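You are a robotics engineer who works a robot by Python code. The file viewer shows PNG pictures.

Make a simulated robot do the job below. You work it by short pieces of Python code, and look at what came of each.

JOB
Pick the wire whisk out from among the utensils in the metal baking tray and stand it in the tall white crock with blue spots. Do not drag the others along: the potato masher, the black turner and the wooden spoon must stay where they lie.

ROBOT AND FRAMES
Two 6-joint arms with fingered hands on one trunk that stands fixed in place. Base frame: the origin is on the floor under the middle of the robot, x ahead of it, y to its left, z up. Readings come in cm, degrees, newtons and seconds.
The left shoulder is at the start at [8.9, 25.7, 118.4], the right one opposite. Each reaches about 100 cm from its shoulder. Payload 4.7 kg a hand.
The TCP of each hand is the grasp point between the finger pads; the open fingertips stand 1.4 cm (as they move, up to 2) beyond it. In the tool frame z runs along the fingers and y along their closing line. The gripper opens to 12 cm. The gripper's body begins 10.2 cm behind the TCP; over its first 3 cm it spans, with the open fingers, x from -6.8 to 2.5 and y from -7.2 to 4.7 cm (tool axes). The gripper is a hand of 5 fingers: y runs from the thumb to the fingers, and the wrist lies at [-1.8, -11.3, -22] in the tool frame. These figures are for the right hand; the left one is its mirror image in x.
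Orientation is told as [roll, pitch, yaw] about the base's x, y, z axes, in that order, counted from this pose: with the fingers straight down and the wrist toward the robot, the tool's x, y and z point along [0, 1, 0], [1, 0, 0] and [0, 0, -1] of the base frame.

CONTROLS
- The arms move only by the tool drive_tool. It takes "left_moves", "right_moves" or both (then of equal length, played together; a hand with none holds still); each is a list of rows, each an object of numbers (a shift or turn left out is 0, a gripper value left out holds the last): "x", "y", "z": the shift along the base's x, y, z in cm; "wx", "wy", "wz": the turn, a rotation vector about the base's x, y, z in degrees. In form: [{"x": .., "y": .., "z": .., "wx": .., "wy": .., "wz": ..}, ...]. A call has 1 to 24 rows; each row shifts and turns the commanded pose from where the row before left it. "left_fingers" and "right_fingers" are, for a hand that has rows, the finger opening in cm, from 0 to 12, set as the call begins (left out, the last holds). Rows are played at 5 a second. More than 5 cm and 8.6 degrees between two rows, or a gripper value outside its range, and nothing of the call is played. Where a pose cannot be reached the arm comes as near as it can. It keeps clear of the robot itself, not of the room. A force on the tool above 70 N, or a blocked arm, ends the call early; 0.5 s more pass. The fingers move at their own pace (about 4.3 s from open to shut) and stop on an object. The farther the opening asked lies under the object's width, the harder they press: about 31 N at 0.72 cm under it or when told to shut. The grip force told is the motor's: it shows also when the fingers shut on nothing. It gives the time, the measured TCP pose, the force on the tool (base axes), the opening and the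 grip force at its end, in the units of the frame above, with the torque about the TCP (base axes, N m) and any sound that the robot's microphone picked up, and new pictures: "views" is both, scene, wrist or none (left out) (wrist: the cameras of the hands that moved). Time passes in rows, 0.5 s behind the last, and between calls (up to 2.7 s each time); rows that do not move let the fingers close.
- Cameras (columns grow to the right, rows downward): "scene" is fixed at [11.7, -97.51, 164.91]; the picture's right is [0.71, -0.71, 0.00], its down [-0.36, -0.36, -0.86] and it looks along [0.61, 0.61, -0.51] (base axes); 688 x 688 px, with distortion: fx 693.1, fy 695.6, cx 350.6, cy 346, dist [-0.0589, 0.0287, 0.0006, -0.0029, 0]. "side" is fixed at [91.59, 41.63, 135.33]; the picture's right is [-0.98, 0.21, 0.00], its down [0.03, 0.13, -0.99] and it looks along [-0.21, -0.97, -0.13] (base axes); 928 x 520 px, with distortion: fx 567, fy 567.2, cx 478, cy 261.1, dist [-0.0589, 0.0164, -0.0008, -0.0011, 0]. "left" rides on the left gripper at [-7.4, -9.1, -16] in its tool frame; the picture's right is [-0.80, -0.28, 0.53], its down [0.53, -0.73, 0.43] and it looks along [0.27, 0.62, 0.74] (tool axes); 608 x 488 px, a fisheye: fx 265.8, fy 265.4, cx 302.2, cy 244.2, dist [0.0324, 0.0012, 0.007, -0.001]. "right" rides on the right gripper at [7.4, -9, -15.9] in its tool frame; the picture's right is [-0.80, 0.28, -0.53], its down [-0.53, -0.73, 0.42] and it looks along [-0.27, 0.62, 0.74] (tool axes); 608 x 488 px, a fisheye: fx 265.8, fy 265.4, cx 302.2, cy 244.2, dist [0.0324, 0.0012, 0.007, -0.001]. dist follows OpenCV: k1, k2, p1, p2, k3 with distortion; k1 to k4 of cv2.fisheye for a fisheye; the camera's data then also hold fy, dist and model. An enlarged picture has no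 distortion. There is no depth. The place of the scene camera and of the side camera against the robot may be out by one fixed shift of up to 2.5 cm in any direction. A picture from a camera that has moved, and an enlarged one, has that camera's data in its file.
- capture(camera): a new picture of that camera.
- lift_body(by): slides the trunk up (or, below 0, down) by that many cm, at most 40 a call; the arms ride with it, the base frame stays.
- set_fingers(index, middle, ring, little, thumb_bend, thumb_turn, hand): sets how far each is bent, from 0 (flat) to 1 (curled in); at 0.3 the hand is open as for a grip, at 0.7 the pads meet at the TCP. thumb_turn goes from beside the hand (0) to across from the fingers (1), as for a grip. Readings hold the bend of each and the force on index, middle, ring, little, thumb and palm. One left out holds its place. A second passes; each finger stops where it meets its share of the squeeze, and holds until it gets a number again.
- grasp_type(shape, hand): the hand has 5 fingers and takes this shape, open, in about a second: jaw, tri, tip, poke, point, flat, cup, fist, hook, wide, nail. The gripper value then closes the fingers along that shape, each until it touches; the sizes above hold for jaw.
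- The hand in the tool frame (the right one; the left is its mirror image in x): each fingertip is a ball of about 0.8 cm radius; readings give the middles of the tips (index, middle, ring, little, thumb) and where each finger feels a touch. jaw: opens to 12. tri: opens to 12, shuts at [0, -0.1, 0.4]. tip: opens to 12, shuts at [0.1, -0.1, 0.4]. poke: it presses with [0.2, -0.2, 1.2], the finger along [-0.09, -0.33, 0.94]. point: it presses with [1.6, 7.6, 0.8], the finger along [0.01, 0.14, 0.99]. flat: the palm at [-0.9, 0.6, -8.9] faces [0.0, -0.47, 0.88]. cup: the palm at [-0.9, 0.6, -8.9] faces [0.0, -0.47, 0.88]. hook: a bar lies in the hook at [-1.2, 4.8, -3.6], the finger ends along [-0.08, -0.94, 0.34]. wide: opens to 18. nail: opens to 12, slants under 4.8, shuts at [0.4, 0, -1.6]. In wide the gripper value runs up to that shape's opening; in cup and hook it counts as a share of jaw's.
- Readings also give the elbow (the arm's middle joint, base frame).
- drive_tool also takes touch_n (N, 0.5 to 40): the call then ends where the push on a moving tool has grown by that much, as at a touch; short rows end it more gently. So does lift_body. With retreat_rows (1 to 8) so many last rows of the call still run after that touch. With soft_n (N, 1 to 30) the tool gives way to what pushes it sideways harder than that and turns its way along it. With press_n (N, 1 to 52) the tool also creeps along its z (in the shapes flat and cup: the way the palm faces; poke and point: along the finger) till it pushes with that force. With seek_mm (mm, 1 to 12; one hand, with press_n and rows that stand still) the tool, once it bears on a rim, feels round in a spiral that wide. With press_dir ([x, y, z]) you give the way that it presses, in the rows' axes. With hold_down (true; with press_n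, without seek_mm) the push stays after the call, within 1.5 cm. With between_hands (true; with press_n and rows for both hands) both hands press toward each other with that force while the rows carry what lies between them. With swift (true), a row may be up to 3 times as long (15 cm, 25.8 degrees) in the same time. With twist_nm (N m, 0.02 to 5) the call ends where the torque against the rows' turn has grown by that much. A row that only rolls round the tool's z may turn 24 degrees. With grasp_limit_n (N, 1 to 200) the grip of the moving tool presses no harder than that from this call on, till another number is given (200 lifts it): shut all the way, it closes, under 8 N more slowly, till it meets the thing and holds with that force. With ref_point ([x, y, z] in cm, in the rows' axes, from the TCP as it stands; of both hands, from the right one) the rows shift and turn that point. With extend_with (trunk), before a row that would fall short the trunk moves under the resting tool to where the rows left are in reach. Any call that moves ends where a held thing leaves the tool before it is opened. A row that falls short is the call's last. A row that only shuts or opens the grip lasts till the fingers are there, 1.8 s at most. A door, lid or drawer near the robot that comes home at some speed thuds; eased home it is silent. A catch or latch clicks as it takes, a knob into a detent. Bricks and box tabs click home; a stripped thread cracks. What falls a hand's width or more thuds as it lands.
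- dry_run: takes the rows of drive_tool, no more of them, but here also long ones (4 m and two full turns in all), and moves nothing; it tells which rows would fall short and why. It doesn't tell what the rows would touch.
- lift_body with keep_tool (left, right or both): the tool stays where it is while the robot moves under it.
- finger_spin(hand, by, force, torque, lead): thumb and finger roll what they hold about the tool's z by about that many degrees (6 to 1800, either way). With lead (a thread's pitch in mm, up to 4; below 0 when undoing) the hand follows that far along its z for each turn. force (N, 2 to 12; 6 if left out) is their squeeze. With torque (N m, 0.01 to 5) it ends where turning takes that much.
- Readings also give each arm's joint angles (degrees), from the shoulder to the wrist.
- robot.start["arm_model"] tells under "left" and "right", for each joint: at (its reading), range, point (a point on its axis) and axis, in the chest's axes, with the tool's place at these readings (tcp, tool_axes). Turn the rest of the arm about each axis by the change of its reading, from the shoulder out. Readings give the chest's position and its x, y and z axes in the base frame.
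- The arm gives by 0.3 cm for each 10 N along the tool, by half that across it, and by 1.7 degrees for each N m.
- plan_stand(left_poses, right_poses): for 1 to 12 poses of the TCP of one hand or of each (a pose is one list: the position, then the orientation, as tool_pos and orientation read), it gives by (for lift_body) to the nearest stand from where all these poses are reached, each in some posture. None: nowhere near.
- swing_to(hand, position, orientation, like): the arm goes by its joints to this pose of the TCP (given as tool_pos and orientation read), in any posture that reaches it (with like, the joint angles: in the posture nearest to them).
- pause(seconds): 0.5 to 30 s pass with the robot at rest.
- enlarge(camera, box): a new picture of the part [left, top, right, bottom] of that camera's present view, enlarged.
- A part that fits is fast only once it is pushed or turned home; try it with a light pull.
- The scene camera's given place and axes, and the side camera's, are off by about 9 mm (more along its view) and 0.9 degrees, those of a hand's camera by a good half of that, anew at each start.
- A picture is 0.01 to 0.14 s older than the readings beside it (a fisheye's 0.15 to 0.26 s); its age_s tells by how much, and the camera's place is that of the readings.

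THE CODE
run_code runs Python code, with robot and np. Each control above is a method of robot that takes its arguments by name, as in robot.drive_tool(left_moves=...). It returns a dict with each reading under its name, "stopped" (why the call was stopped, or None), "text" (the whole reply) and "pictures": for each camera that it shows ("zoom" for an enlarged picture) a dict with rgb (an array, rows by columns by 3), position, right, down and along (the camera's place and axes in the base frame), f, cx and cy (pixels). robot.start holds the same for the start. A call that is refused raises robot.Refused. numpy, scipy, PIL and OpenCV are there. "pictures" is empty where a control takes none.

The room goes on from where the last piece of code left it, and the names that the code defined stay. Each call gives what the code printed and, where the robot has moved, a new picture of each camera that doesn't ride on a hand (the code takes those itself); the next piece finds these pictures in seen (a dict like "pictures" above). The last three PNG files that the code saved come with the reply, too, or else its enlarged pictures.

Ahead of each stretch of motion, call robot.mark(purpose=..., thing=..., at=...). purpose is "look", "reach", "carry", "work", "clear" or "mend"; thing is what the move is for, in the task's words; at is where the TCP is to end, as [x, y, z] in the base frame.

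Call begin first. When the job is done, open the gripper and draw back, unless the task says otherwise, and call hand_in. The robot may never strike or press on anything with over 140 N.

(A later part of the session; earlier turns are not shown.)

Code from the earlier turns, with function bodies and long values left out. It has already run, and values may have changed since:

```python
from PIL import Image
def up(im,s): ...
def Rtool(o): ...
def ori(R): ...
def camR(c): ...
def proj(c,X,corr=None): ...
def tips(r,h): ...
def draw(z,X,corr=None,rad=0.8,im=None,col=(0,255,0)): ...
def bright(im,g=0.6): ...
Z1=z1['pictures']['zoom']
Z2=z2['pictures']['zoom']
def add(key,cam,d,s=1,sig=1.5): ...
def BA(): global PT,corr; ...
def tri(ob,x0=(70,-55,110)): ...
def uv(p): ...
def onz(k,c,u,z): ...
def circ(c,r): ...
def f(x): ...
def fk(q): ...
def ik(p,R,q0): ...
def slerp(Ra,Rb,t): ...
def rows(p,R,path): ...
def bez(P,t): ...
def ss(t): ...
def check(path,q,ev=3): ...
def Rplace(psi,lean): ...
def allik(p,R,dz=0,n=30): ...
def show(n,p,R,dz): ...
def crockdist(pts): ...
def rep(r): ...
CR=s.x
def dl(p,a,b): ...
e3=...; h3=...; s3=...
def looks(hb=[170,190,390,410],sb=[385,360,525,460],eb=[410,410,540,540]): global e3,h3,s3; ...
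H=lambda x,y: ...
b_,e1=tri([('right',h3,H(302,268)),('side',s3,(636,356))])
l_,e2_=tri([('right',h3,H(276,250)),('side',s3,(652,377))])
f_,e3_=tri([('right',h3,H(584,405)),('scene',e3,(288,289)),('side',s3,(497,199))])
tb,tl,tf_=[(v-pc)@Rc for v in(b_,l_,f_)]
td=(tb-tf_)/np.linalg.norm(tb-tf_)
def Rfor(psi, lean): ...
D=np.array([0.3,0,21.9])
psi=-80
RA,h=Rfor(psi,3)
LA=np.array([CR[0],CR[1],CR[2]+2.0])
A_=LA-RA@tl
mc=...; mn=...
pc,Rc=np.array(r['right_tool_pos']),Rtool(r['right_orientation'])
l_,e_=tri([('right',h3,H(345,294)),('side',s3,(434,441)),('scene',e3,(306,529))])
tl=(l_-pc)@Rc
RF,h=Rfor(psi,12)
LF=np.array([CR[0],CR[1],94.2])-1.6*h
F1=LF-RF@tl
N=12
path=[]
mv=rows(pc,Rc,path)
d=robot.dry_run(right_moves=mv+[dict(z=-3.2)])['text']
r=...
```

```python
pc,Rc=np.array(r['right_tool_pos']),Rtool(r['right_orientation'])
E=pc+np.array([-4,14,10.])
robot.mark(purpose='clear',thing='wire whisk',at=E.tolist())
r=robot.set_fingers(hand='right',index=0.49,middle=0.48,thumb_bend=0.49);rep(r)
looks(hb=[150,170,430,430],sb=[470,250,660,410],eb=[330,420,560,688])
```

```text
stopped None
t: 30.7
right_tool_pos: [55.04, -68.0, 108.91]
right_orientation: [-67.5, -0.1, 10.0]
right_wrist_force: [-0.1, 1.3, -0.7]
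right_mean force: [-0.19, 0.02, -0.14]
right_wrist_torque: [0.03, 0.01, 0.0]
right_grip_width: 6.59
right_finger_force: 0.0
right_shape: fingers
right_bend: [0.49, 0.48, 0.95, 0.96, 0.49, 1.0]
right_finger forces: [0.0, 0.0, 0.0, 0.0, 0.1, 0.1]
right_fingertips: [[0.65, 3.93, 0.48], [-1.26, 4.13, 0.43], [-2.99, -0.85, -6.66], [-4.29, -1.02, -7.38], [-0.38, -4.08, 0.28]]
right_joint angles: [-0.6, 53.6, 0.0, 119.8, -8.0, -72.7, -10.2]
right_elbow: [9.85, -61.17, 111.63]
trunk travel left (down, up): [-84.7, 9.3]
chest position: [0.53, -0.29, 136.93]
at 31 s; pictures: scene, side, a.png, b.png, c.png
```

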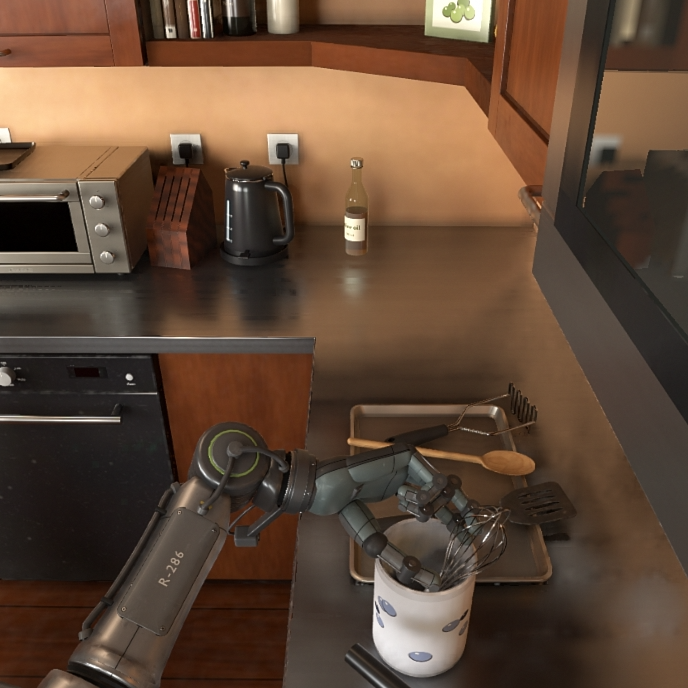

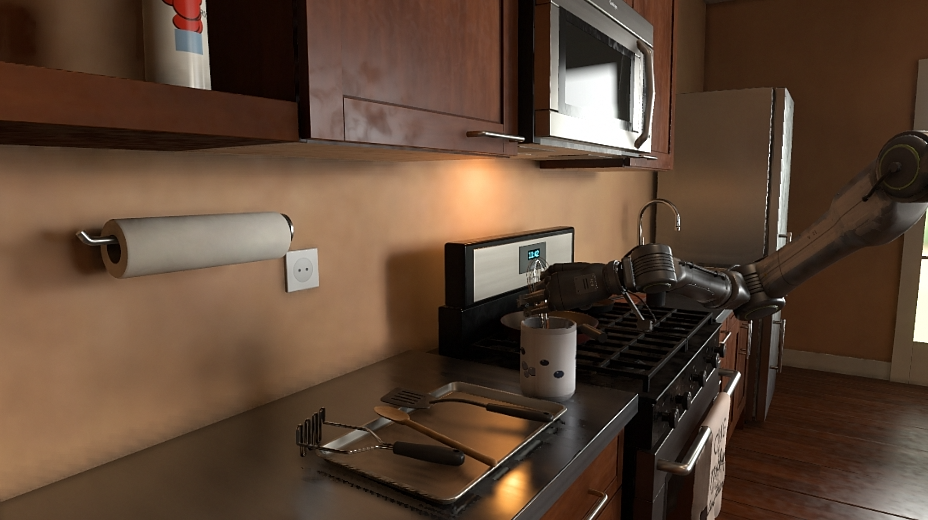

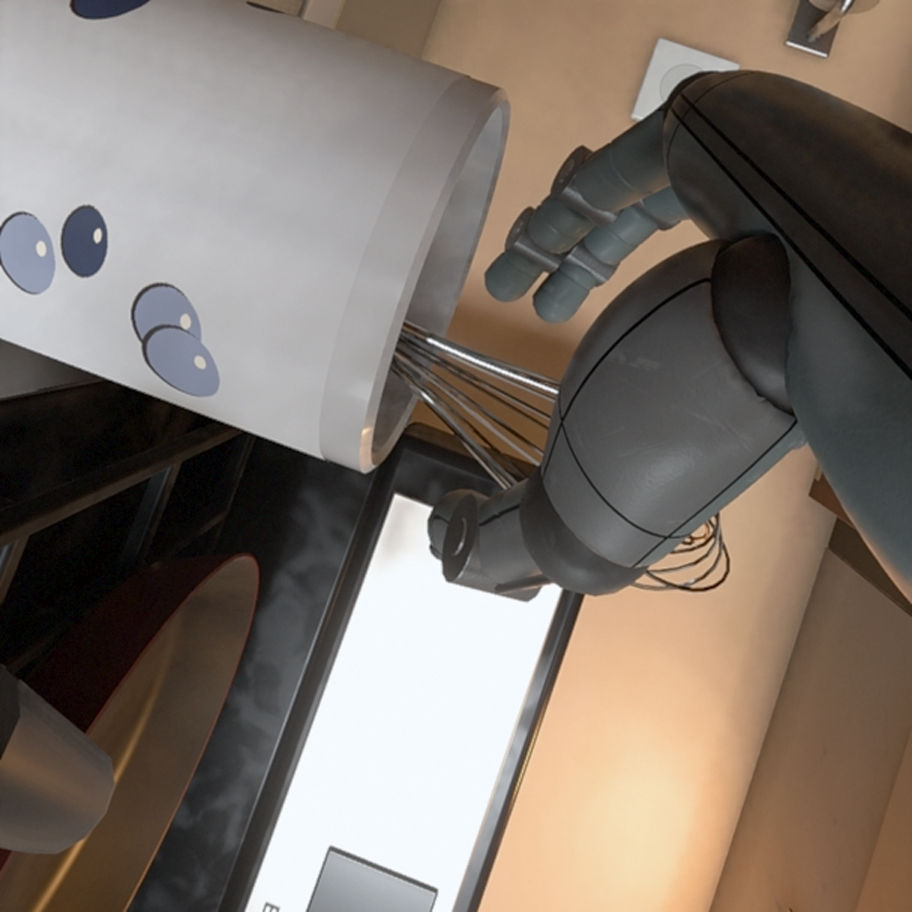

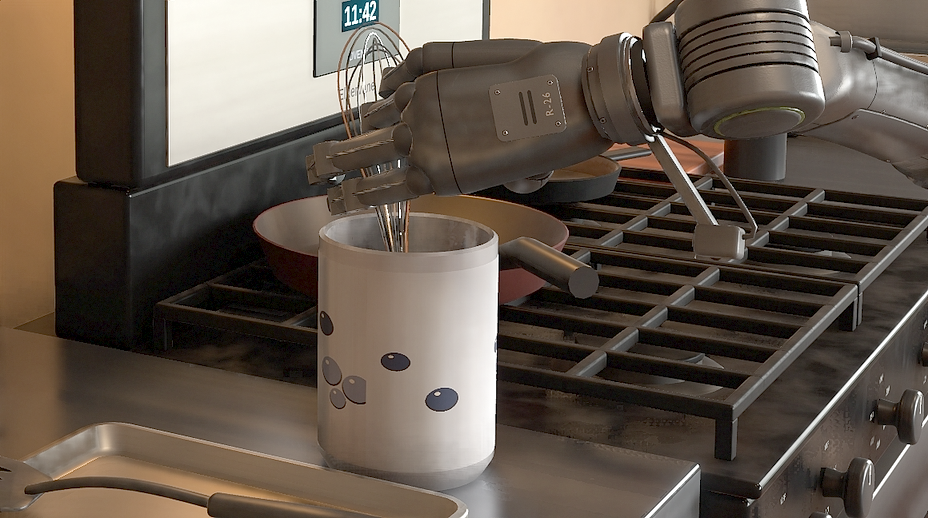

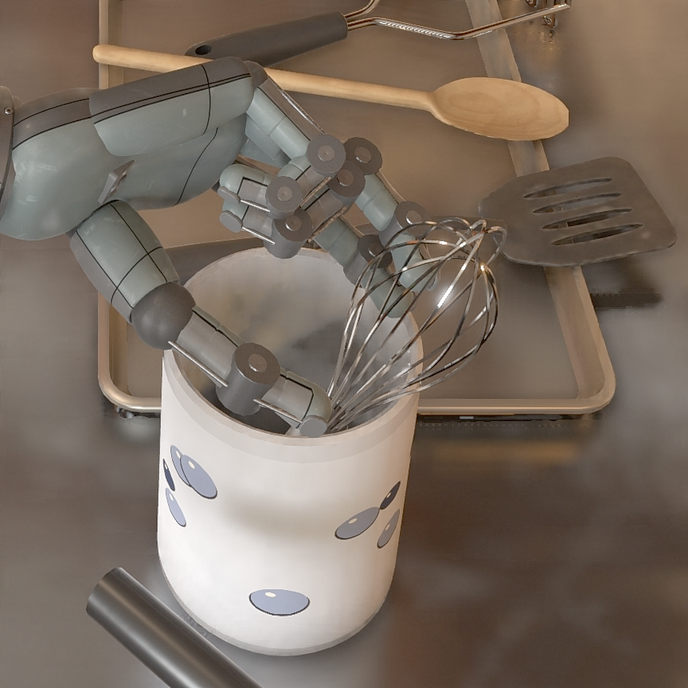

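```python
pc,Rc=np.array(r['right_tool_pos']),Rtool(r['right_orientation'])
E=pc+np.array([-1.5,16,11.])
N=10
path=[(bez([pc,pc-8*Rc[:,2]+[0,0,1.5],E],ss(i/N)),Rc) for i in range(1,N+1)]
check([(p-D,R) for p,R in path],r['right_joint angles'])
mv=rows(pc,Rc,path);d=robot.dry_run(right_moves=mv)['text'];print(d)
if 'every row is in reach' in d:
    robot.mark(purpose='clear',thing='wire whisk',at=E.tolist())
    r=robot.drive_tool(right_moves=mv);rep(r)
n1=robot.enlarge(camera='scene',box=[330,370,590,630])['pictures']['zoom']
n2=robot.enlarge(camera='side',box=[280,300,600,520])['pictures']['zoom']
n3=robot.capture(camera='right')['pictures']['right']
Image.fromarray(bright(np.hstack([Z1['rgb'],n1['rgb']]),0.8)).save('a.png')
Image.fromarray(bright(np.vstack([Z2['rgb'],n2['rgb']]),0.8)).save('b.png')
Image.fromarray(up(bright(n3['rgb'],0.8),1.5)).save('c.png')
```

```text
0 [ 54.7 -67.6  87.3] [ -0.  53.   0. 120.  -8. -73. -11.] 0.0 elbow [ 50.2 -35.9  89.4] wrist [63.8 -7.2 97.3]
3 [ 54.  -62.7  90.5] [  3.  49.   0. 128.  -9. -84. -16.] 0.0 elbow [ 50.7 -32.9  87.6] wrist [ 59.9  -4.2 100.5]
6 [ 53.4 -55.7  95.3] [ 13.  40.   0. 137. -13. -99. -29.] 0.0 elbow [ 51.6 -24.5  84.1] wrist [ 54.5   0.3 105.4]
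9 [ 53.2 -52.   98. ] [  19.   33.    0.  141.  -18. -107.  -38.] 0.0 elbow [ 51.8 -17.9  82.7] wrist [ 51.8   2.9 108.1]
max step 2.93 0.0
every row is in reach
right fingertips at the last pose, as now bent (base frame): [[57.3, -51.6, 119.1], [57.8, -52.3, 121.0], [51.8, -47.3, 125.2], [51.6, -47.2, 126.7], [49.5, -53.1, 120.2]]
stopped None
t: 33.2
right_tool_pos: [53.29, -51.82, 119.87]
right_orientation: [-67.4, -0.1, 9.6]
right_wrist_force: [0.8, -0.5, -0.5]
right_wrist_torque: [-0.02, 0.01, 0.02]
right_grip_width: 6.55
right_finger_force: 0.0
right_shape: fingers
right_bend: [0.49, 0.48, 0.95, 0.96, 0.5, 1.0]
right_finger forces: [0.1, 0.0, 0.0, 0.0, 0.0, 0.0]
right_fingertips: [[0.69, 3.97, 0.45], [-1.26, 4.13, 0.43], [-2.99, -0.85, -6.66], [-4.29, -1.02, -7.38], [-0.33, -4.02, 0.45]]
right_joint angles: [19.1, 32.9, 0.0, 141.6, -18.6, -107.3, -38.3]
right_elbow: [24.37, -48.74, 104.47]
right joints allow a turn about the tool's z of: [140.0, -10.0]
trunk travel left (down, up): [-84.7, 9.3]
chest position: [0.5, -0.26, 136.99]
at 33 s; pictures: scene, side, a.png, b.png, c.png
```

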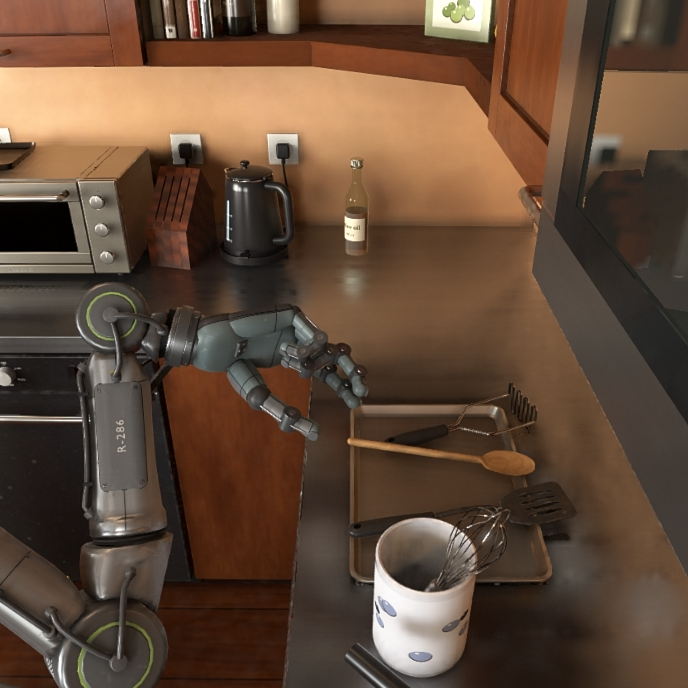

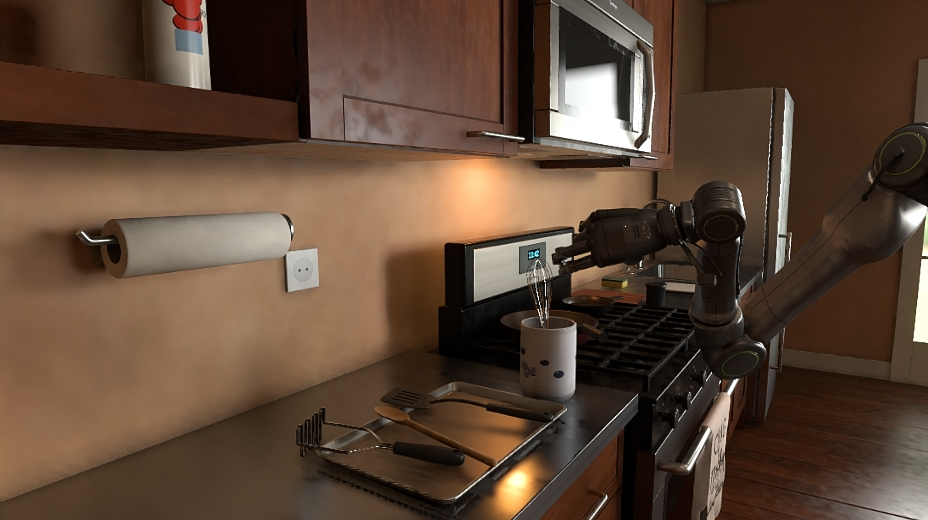

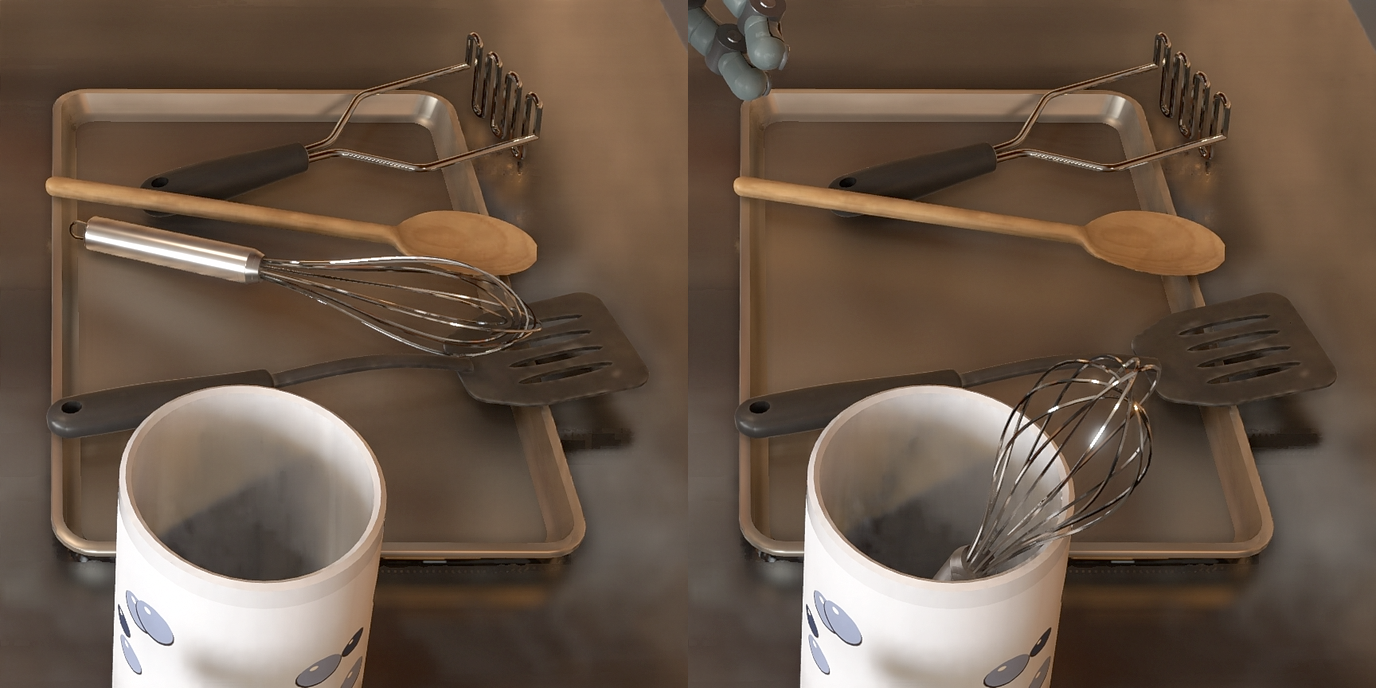

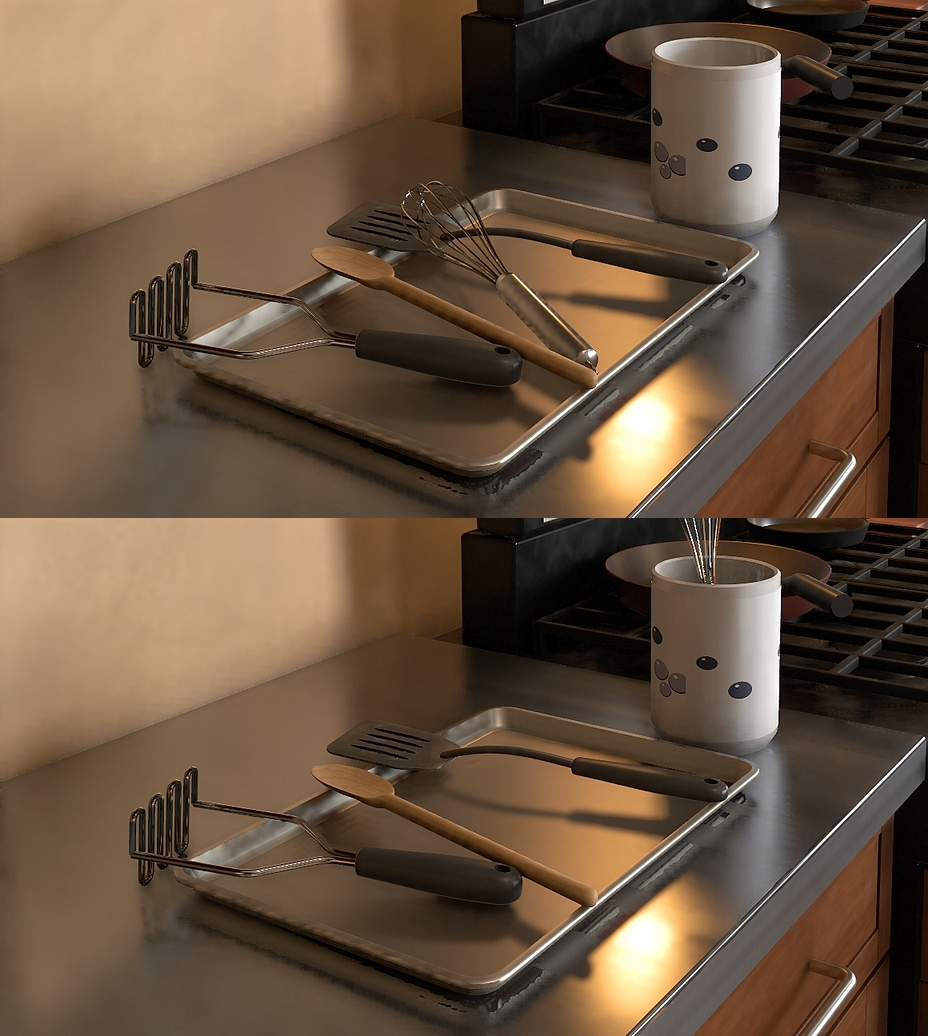

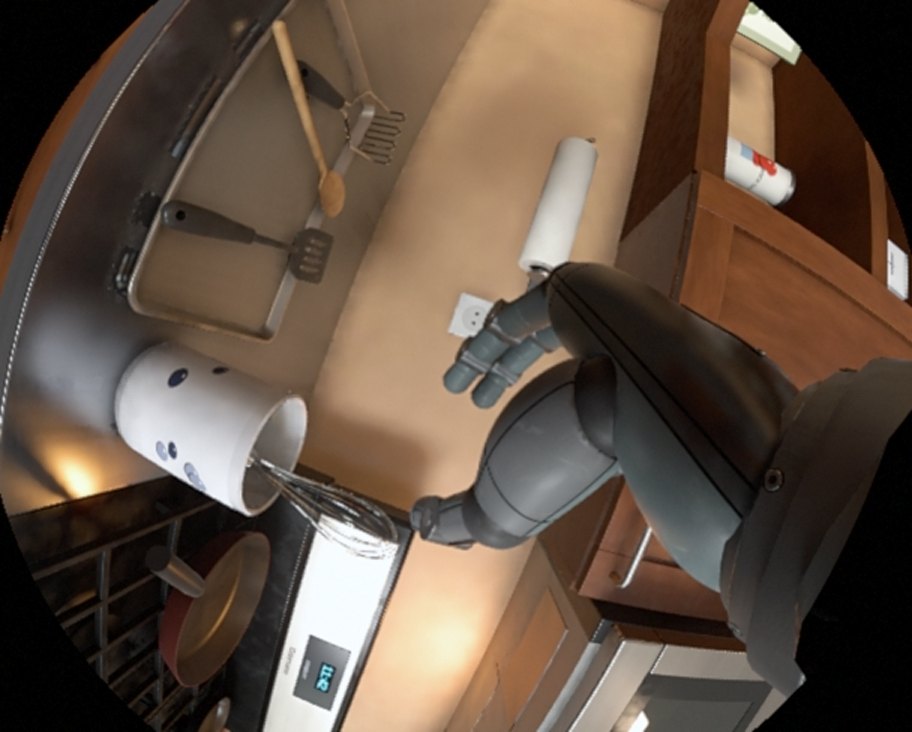

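Request:
hand_in()

```text
Handed in.
```

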